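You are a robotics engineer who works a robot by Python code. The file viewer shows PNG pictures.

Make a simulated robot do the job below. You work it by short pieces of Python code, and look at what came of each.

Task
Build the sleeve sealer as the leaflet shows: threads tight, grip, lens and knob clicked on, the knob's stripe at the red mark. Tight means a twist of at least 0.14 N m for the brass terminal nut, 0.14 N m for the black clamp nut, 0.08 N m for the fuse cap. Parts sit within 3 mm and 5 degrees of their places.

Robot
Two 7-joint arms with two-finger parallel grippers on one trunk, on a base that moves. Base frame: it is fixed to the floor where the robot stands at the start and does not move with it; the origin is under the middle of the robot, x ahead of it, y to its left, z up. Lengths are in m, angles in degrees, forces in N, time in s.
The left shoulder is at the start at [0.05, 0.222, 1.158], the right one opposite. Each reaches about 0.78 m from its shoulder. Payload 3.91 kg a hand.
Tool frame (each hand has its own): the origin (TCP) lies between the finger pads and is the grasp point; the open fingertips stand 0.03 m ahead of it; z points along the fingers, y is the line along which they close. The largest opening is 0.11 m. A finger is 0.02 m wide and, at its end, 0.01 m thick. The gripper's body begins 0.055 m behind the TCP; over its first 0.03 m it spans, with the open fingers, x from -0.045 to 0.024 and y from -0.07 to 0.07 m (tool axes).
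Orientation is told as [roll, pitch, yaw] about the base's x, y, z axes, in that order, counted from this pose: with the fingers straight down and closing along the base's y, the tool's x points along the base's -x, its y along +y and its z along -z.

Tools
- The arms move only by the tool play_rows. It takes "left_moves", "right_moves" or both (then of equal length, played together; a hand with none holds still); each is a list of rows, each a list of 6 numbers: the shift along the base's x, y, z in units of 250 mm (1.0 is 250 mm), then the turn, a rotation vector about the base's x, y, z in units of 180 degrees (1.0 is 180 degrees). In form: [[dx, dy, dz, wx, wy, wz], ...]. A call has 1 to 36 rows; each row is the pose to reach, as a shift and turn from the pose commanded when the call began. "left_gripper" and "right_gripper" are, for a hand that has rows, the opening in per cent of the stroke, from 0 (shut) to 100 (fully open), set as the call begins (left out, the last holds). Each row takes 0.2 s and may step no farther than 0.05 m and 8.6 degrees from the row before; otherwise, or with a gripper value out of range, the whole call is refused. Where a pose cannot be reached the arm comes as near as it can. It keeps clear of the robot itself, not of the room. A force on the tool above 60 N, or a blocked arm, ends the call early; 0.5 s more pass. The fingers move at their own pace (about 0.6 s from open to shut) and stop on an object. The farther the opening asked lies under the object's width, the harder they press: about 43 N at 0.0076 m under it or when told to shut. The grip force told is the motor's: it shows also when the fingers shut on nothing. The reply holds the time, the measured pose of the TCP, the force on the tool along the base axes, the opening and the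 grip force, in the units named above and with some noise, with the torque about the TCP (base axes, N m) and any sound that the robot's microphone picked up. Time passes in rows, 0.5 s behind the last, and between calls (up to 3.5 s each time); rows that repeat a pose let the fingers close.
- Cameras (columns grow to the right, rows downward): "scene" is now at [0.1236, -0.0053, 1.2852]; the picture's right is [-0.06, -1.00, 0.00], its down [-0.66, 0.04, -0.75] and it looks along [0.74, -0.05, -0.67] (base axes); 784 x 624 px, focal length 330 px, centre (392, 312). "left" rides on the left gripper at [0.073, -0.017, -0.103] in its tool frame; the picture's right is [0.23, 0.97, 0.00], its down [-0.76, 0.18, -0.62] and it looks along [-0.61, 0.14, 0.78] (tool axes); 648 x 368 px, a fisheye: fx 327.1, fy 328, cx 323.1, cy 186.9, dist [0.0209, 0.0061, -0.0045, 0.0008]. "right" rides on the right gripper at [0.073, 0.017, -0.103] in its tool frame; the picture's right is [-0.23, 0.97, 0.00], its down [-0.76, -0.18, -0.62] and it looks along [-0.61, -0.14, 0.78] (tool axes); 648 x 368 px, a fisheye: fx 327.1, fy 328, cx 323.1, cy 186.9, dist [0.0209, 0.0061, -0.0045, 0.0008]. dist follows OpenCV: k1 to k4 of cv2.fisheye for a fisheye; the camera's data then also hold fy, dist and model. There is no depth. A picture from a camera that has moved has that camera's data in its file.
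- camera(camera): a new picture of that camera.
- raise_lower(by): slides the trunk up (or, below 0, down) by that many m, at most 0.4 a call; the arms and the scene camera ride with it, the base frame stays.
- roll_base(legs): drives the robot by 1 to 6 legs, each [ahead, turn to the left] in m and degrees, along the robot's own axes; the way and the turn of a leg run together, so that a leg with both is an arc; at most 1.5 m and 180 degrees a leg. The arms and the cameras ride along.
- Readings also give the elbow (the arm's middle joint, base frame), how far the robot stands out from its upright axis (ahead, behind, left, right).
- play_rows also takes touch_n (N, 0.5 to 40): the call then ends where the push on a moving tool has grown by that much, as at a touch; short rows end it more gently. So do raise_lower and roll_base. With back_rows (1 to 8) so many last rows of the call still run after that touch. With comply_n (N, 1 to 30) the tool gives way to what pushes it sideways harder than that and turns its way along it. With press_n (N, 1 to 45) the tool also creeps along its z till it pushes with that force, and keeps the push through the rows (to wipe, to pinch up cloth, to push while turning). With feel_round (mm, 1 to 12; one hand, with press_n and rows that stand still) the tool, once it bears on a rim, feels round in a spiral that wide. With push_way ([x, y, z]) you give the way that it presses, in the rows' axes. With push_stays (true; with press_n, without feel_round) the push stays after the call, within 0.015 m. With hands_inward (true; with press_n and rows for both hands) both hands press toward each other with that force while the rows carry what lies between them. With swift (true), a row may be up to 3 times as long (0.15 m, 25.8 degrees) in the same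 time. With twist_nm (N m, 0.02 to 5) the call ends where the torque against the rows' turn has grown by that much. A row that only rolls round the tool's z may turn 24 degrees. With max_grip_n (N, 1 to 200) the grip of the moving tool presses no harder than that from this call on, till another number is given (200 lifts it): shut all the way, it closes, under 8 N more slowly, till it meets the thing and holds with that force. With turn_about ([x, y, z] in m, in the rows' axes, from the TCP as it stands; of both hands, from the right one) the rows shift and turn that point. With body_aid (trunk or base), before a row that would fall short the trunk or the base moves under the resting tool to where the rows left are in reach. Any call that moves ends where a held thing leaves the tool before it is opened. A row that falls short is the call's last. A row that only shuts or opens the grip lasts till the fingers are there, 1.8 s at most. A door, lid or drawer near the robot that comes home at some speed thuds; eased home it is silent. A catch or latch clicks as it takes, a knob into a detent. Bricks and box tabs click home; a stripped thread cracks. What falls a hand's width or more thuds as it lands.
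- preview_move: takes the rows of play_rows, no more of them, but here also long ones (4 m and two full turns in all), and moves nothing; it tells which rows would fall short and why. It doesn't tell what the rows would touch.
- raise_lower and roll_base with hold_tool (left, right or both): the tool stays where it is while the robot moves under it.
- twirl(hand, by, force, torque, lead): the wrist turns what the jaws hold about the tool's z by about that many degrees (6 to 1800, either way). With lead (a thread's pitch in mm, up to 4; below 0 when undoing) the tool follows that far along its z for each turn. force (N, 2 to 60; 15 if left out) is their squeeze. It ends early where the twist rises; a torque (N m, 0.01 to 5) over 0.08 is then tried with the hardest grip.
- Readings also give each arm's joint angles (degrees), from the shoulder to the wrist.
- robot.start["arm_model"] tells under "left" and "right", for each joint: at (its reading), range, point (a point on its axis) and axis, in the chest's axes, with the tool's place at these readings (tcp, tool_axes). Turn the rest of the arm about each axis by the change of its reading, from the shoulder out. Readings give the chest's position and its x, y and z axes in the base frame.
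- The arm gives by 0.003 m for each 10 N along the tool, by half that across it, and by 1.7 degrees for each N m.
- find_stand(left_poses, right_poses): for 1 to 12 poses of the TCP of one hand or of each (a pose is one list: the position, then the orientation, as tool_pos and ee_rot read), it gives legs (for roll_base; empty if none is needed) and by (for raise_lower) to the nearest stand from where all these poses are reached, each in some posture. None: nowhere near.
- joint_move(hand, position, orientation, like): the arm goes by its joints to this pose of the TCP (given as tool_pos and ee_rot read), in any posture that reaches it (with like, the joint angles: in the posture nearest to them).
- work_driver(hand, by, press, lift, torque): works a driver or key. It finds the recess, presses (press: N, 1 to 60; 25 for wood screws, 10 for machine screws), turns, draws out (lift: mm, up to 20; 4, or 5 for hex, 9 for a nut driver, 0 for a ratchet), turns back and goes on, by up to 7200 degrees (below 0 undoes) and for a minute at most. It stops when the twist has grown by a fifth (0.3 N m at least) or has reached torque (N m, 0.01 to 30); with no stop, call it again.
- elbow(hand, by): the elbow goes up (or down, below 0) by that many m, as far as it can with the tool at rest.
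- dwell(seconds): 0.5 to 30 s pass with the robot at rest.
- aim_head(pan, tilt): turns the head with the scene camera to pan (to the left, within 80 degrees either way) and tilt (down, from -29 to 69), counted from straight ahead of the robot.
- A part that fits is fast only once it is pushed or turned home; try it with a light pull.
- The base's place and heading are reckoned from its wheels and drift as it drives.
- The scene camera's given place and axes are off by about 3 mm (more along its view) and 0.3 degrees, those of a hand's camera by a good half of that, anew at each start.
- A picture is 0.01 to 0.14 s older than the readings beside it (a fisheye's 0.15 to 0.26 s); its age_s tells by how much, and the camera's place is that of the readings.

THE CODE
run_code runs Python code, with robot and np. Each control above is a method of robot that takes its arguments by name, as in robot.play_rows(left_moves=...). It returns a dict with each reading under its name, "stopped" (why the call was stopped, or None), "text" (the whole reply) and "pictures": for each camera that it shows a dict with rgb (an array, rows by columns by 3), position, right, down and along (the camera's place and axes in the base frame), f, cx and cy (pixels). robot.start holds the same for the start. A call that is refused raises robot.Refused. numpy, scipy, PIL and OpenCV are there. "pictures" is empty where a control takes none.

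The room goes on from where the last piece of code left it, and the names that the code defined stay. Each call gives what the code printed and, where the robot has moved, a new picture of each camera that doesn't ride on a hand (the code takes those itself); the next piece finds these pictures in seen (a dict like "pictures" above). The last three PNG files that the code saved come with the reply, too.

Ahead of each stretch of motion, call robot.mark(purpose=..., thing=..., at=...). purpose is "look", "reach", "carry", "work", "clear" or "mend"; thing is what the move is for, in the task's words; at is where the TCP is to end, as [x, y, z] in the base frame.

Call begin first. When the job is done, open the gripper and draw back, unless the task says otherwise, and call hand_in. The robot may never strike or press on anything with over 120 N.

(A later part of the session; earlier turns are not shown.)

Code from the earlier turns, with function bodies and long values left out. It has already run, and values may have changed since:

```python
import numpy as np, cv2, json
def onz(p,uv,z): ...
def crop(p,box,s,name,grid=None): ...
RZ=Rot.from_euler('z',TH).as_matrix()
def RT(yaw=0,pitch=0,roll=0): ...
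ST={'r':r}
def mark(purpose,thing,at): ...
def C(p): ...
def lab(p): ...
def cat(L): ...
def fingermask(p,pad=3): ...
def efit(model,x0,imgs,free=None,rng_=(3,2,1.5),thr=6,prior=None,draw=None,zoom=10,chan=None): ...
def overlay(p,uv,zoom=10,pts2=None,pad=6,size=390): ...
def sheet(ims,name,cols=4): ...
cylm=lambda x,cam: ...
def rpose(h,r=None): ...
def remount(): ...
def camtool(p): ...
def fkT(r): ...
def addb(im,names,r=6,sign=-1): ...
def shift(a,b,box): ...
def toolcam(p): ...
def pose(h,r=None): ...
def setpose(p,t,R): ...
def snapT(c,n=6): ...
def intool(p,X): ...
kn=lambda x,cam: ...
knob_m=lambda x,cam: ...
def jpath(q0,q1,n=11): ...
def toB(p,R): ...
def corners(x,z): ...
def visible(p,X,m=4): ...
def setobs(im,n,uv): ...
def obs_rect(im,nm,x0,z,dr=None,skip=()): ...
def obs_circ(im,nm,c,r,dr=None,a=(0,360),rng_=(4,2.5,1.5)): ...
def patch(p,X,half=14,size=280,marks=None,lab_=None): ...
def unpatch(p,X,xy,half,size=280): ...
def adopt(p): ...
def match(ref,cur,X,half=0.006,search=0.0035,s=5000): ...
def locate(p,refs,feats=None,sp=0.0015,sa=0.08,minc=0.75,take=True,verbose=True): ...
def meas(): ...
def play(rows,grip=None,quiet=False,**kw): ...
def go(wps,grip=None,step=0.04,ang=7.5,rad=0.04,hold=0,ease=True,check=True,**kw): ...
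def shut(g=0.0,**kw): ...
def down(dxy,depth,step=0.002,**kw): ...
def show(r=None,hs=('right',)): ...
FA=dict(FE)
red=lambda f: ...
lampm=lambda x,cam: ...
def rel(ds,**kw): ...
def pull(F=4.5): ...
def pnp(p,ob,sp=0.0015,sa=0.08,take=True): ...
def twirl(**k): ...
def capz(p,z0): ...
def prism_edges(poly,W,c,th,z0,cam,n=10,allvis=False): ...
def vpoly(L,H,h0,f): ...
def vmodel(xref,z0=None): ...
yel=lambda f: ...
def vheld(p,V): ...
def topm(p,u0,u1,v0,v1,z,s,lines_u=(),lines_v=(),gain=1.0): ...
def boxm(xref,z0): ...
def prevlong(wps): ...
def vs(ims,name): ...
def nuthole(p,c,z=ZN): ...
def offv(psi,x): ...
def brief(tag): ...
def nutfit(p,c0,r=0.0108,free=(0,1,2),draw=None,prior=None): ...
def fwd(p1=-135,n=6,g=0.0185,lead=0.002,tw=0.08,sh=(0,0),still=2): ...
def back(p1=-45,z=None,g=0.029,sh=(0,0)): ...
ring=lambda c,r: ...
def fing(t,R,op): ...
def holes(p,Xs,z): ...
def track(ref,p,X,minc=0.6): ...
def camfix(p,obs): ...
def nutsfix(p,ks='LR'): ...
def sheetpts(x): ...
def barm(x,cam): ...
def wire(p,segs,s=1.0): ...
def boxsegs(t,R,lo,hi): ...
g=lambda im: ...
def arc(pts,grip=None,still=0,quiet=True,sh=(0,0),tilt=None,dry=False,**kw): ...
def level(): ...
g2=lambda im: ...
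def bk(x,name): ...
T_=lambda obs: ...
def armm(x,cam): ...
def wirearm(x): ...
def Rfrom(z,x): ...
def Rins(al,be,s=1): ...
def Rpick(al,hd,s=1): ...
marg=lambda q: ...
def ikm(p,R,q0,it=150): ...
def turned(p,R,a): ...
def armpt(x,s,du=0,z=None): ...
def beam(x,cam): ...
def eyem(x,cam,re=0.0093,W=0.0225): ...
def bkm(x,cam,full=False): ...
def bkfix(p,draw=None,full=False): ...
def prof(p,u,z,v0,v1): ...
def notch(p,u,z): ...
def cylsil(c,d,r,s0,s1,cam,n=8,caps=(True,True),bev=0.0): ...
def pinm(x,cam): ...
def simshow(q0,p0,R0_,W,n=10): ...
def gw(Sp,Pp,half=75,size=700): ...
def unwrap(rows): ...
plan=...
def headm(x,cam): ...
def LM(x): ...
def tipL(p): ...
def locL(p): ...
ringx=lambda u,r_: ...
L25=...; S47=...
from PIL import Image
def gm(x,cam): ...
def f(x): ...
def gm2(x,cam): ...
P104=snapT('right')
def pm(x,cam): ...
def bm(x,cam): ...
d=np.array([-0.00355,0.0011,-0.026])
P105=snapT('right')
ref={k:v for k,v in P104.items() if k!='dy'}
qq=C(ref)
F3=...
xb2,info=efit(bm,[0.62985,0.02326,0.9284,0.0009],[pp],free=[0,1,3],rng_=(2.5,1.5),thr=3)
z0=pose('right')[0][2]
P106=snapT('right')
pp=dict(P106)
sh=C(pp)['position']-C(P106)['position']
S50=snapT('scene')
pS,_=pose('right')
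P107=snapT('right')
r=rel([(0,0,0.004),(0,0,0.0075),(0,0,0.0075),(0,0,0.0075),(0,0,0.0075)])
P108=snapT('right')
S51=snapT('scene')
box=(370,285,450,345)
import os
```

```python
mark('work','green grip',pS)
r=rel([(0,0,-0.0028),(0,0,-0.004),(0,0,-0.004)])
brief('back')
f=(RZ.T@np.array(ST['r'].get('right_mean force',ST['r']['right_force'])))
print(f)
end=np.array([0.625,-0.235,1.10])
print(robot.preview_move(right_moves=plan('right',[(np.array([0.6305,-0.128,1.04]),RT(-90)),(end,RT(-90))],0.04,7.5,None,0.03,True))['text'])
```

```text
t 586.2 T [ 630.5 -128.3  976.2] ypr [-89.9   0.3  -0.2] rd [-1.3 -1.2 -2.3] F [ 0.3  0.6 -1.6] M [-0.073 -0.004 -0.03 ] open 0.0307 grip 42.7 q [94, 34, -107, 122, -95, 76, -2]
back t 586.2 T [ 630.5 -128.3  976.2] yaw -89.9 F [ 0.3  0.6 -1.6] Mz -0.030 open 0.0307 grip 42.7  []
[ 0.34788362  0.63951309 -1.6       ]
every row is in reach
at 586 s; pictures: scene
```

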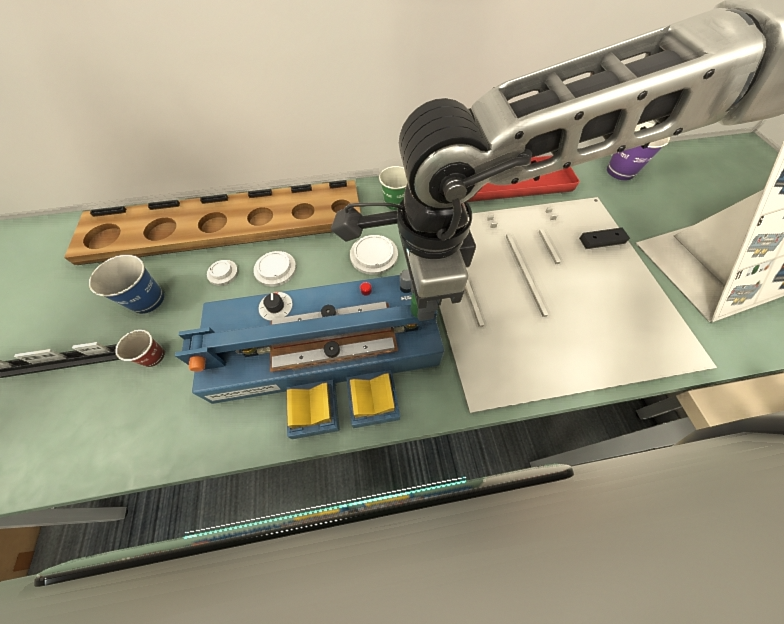

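```python
end=np.array([0.625,-0.26,1.10])
mark('clear','green grip',end)
r=rel([(0,0,-0.0008),(0,0,-0.0008),(0,0,-0.0008)],grip=0.06)
brief('open')
assert r['right_opening']>0.045
r=go([(np.array([0.6305,-0.128,1.05]),RT(-90)),(end,RT(-90))],grip=0.11,rad=0.03,hold=1)
brief('clear')
P109=snapT('right'); S52=snapT('scene',10); L26=snapT('left')
crop(S52,(165,255,460,450),4,'a.png')
Image.fromarray(L26['rgb']).resize((1296,736),Image.LANCZOS).save('b.png')
Image.fromarray(P109['rgb']).resize((1296,736),Image.LANCZOS).save('c.png')
```

```text
t 587.2 T [ 630.3 -128.4  975.1] ypr [-89.9   0.2  -0.2] rd [-2.3 -0.4 -1.9] Fm [-0.1 -0.2  0.1] M [0. 0. 0.] open 0.0603 grip 0.0 q [94, 34, -107, 122, -96, 76, -1]
open t 587.2 T [ 630.3 -128.4  975.1] yaw -89.9 F [-0.1 -0.2  0.1] Mz 0.000 open 0.0603 grip 0.0  []
t 589.2 T [ 624.1 -260.8 1099.3] ypr [-90.   -0.3  -0. ] rd [-1.2 -0.8 -0.4] F [-0.2 -0.9  0.5] M [0.024 0.015 0.   ] open 0.1101 grip 0.0 q [108, 64, -97, 130, -77, 92, -25]
clear t 589.2 T [ 624.1 -260.8 1099.3] yaw -89.9 F [-0.2 -0.9  0.5] Mz 0.000 open 0.1101 grip 0.0  []
at 589 s; pictures: scene, a.png, b.png, c.png
```

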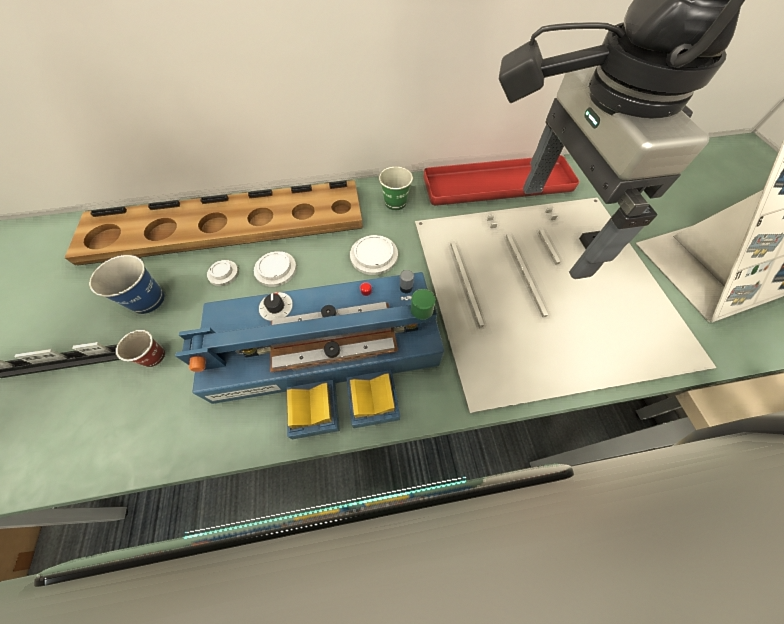

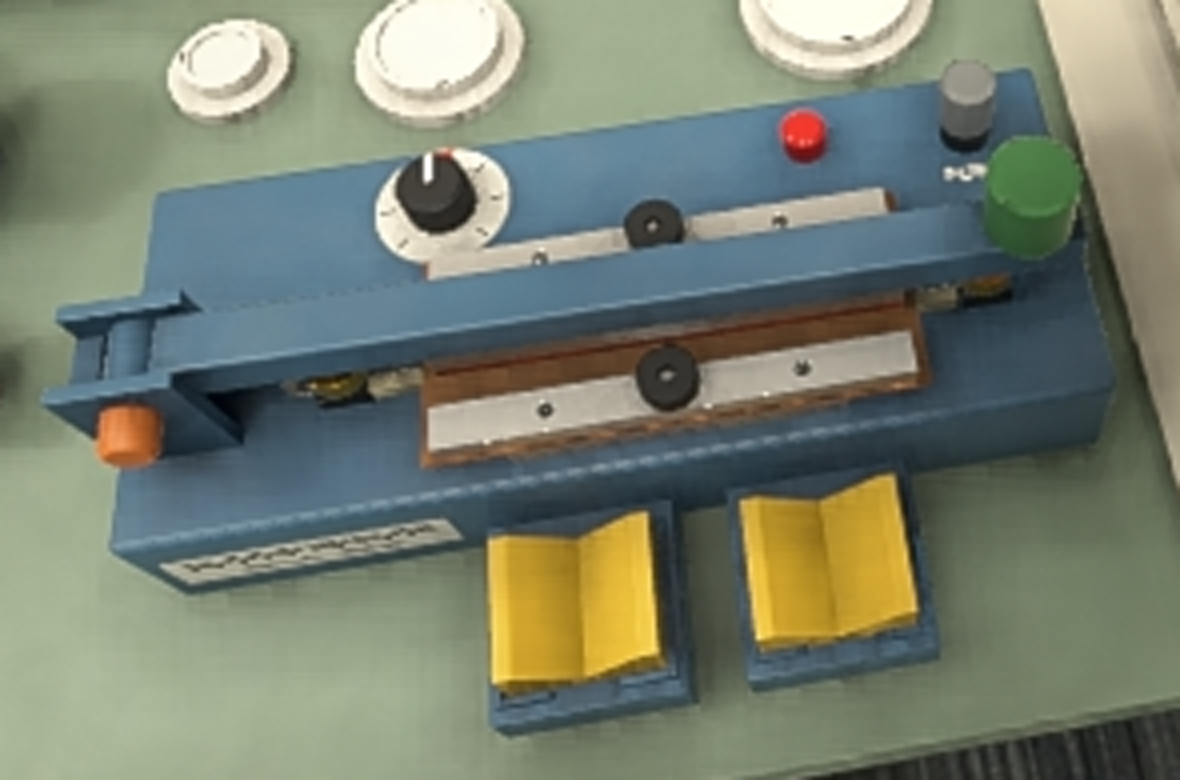

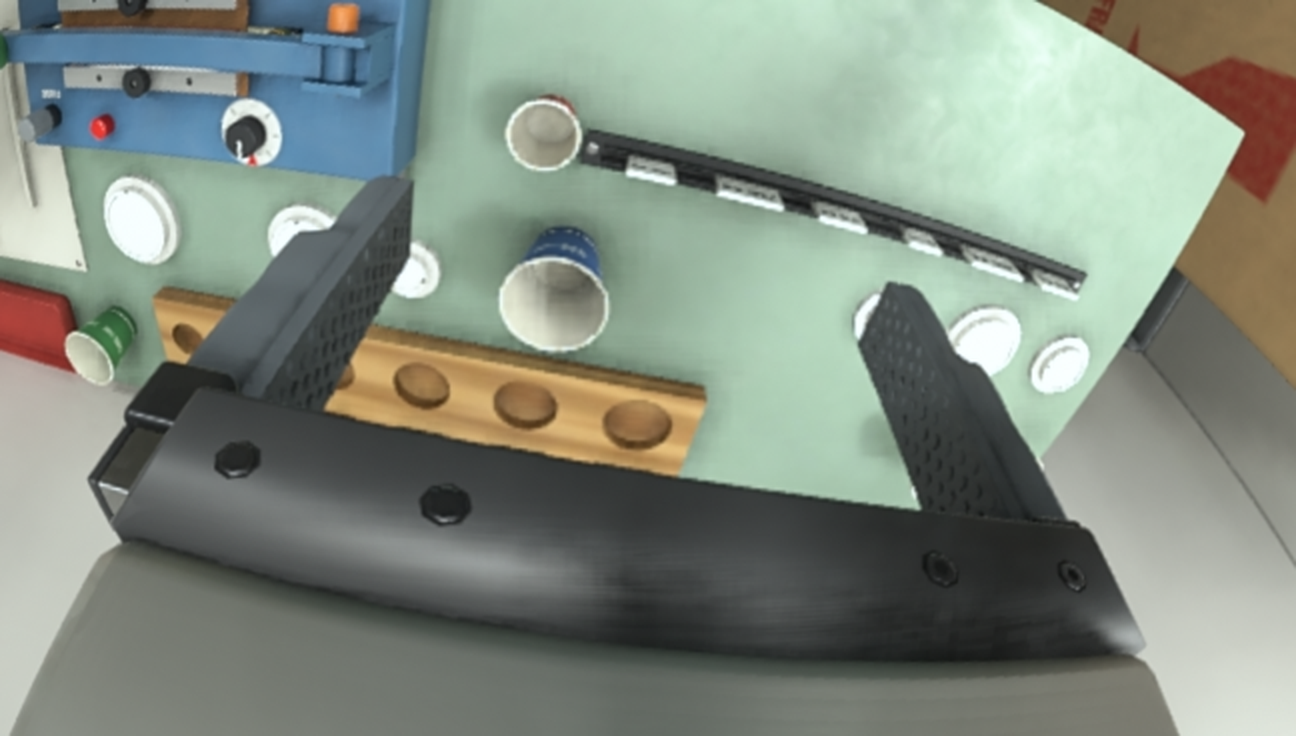

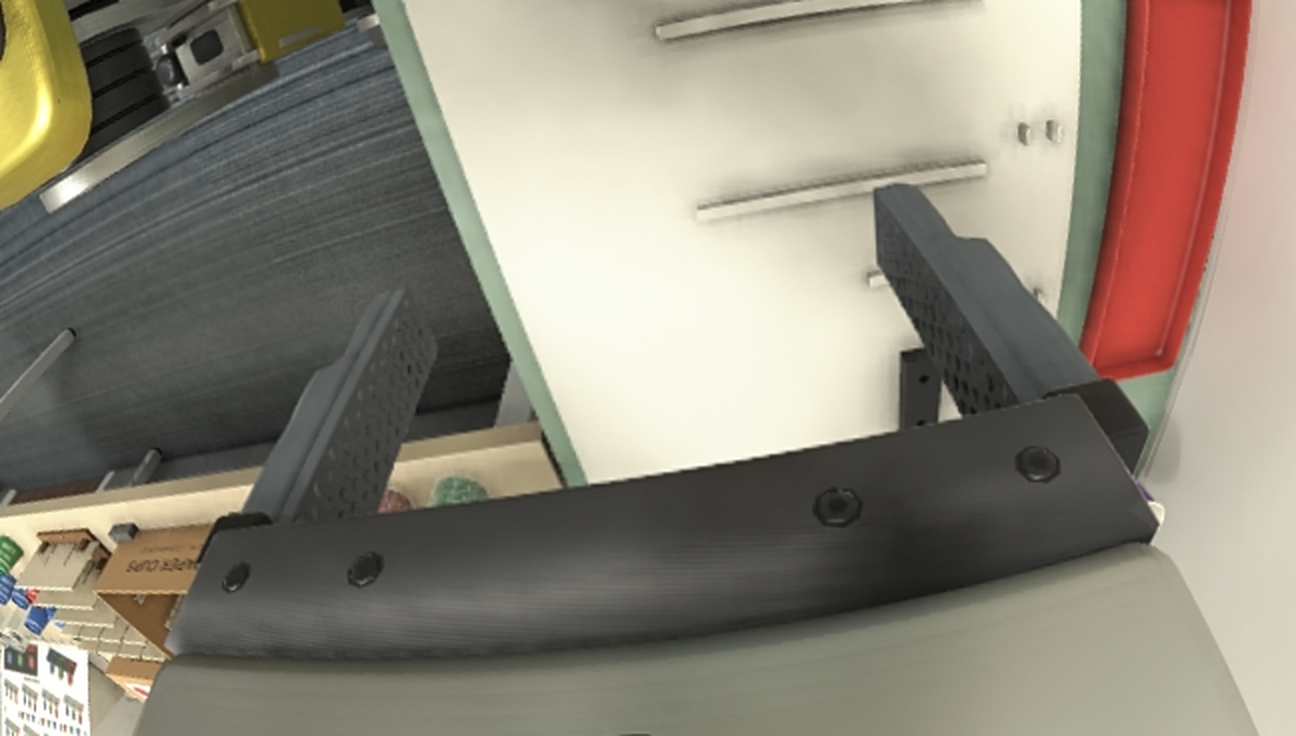

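```python
a=np.hstack([crop(s,(170,315,235,385),8,'a.png') for s in (S47,S52)])
b=np.hstack([crop(s,(135,0,200,55),8,'a.png') for s in (L25,L26)])
Image.fromarray(np.vstack([a,b])).save('a.png')
k1=crop(S52,(255,285,300,325),12,'b.png'); k2=crop(L26,(103,46,148,86),12,'b.png')
Image.fromarray(np.hstack([k1,k2])).save('b.png')
s0=robot.start['pictures']['scene']['rgb']
Image.fromarray(np.hstack([s0,S52['rgb']])).save('c.png')
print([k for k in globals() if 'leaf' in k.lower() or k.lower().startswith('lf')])
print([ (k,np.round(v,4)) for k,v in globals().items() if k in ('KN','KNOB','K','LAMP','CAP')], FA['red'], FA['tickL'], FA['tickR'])
```

```text
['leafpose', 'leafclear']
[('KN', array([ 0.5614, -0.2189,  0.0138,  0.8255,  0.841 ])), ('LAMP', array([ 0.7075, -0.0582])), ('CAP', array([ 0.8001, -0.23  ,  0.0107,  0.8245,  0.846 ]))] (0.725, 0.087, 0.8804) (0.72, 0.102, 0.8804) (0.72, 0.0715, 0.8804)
at 589 s; pictures: a.png, b.png, c.png
```

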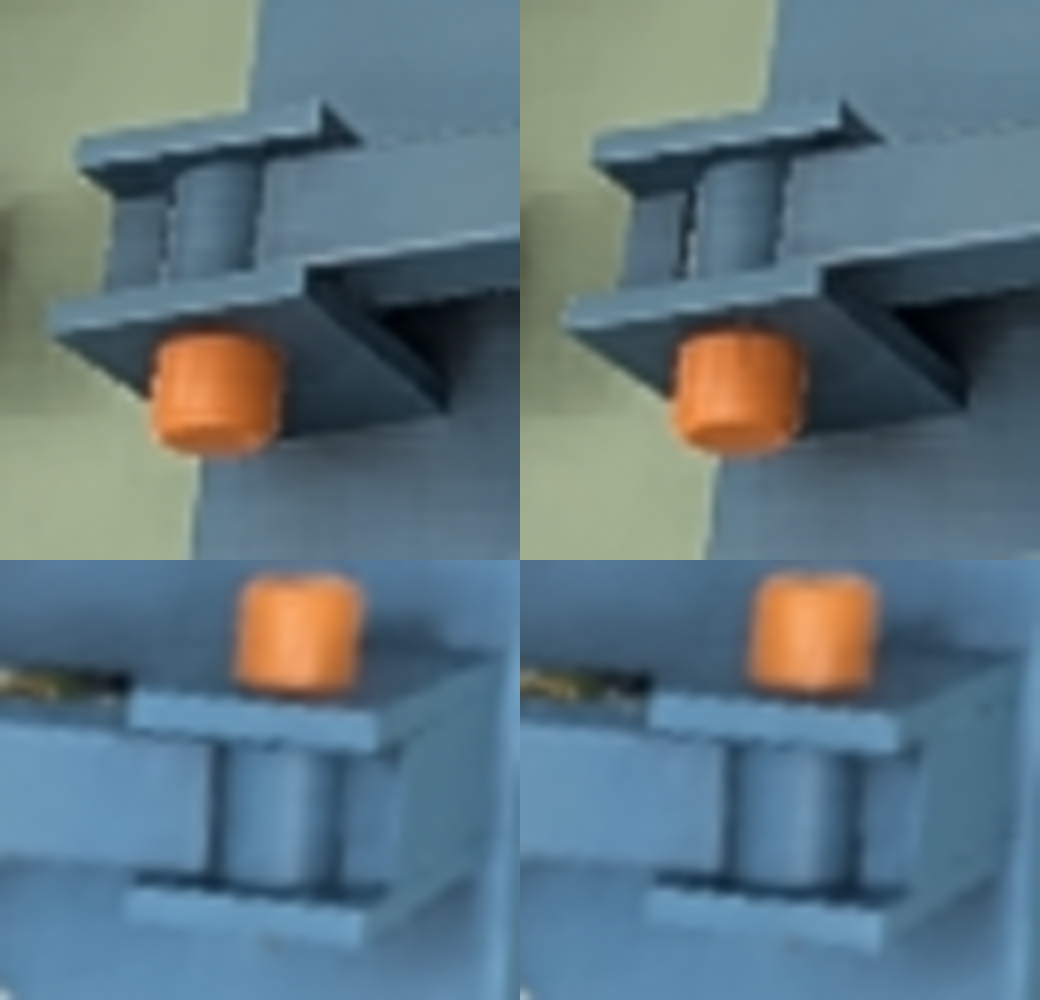

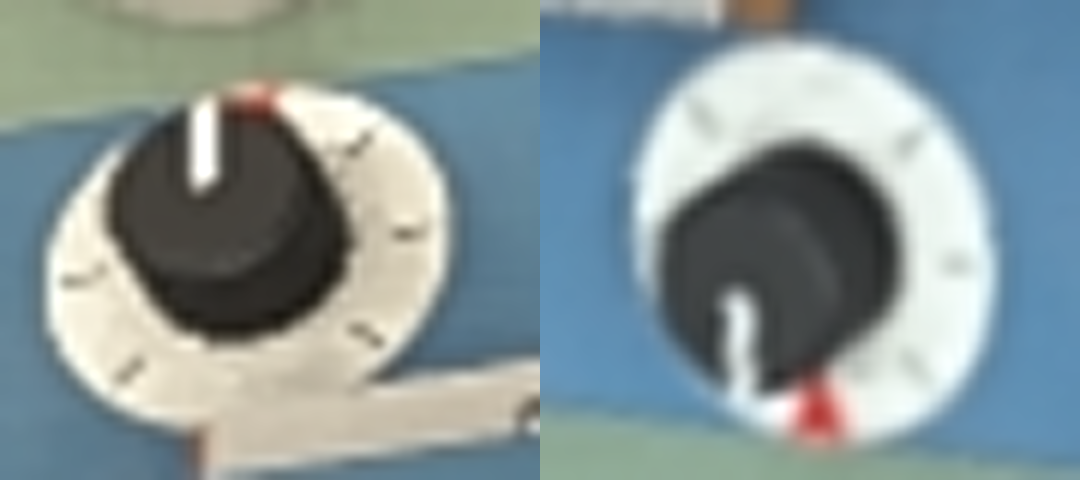

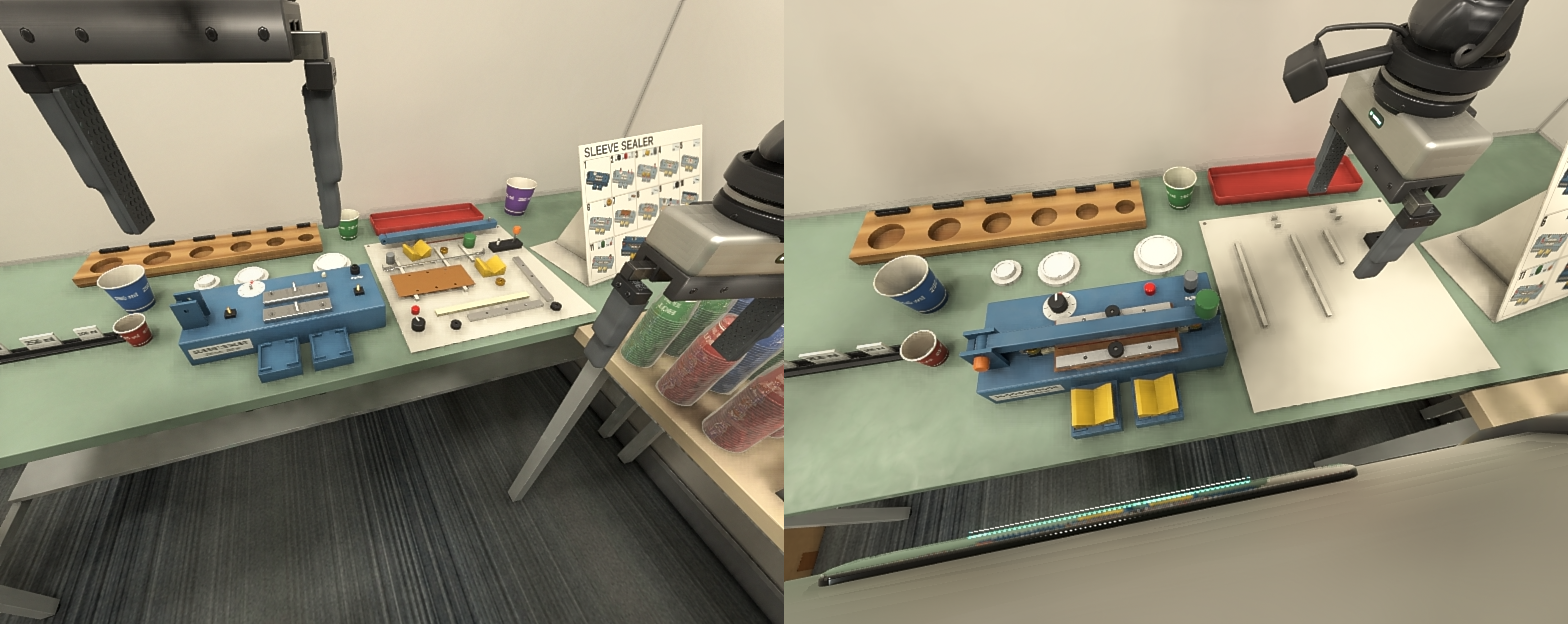

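```python
def ang(p,a,b,z):
    q=C(p); A,B=onz(q,a,z),onz(q,b,z); d=B-A; return round(float(np.degrees(np.arctan2(d[1],d[0]))),1),(A*1000).round(1)
def stripe(p,box,thr):
    x0,y0,x1,y1=box; g=p['rgb'][y0:y1,x0:x1].astype(float).min(2); out=[]
    for j in range(g.shape[0]):
        w=np.clip(g[j]-thr,0,None); out.append((x0+(w*np.arange(len(w))).sum()/w.sum(),y0+j))
    out=np.array(out); k=np.polyfit(out[:,1],out[:,0],1); return [(np.polyval(k,y),y) for y in (y0,y1-1)]
s=stripe(S52,(269,295,275,300),90); print('scene stripe',ang(S52,s[1],s[0],0.897))
s=stripe(L26,(116,71,123,77),100); print('left stripe',ang(L26,s[0],s[1],0.897))
print('scene red',ang(S52,(275.2,305.9),(276.4,292.8),0.8804))
print('left red',ang(L26,(125.5,65.6),(125.8,80),0.8804))
```

```text
scene stripe (0.4, array([706.5,  87.9, 897. ]))
left stripe (-3.1, array([705.8,  86.8, 897. ]))
scene red (-4.3, array([703.9,  87.3, 880.4]))
left red (-1.8, array([703.4,  88.2, 880.4]))
at 589 s; pictures: none, as the robot has not moved
```

Request:
hand_in()

```text
Handed in.
```

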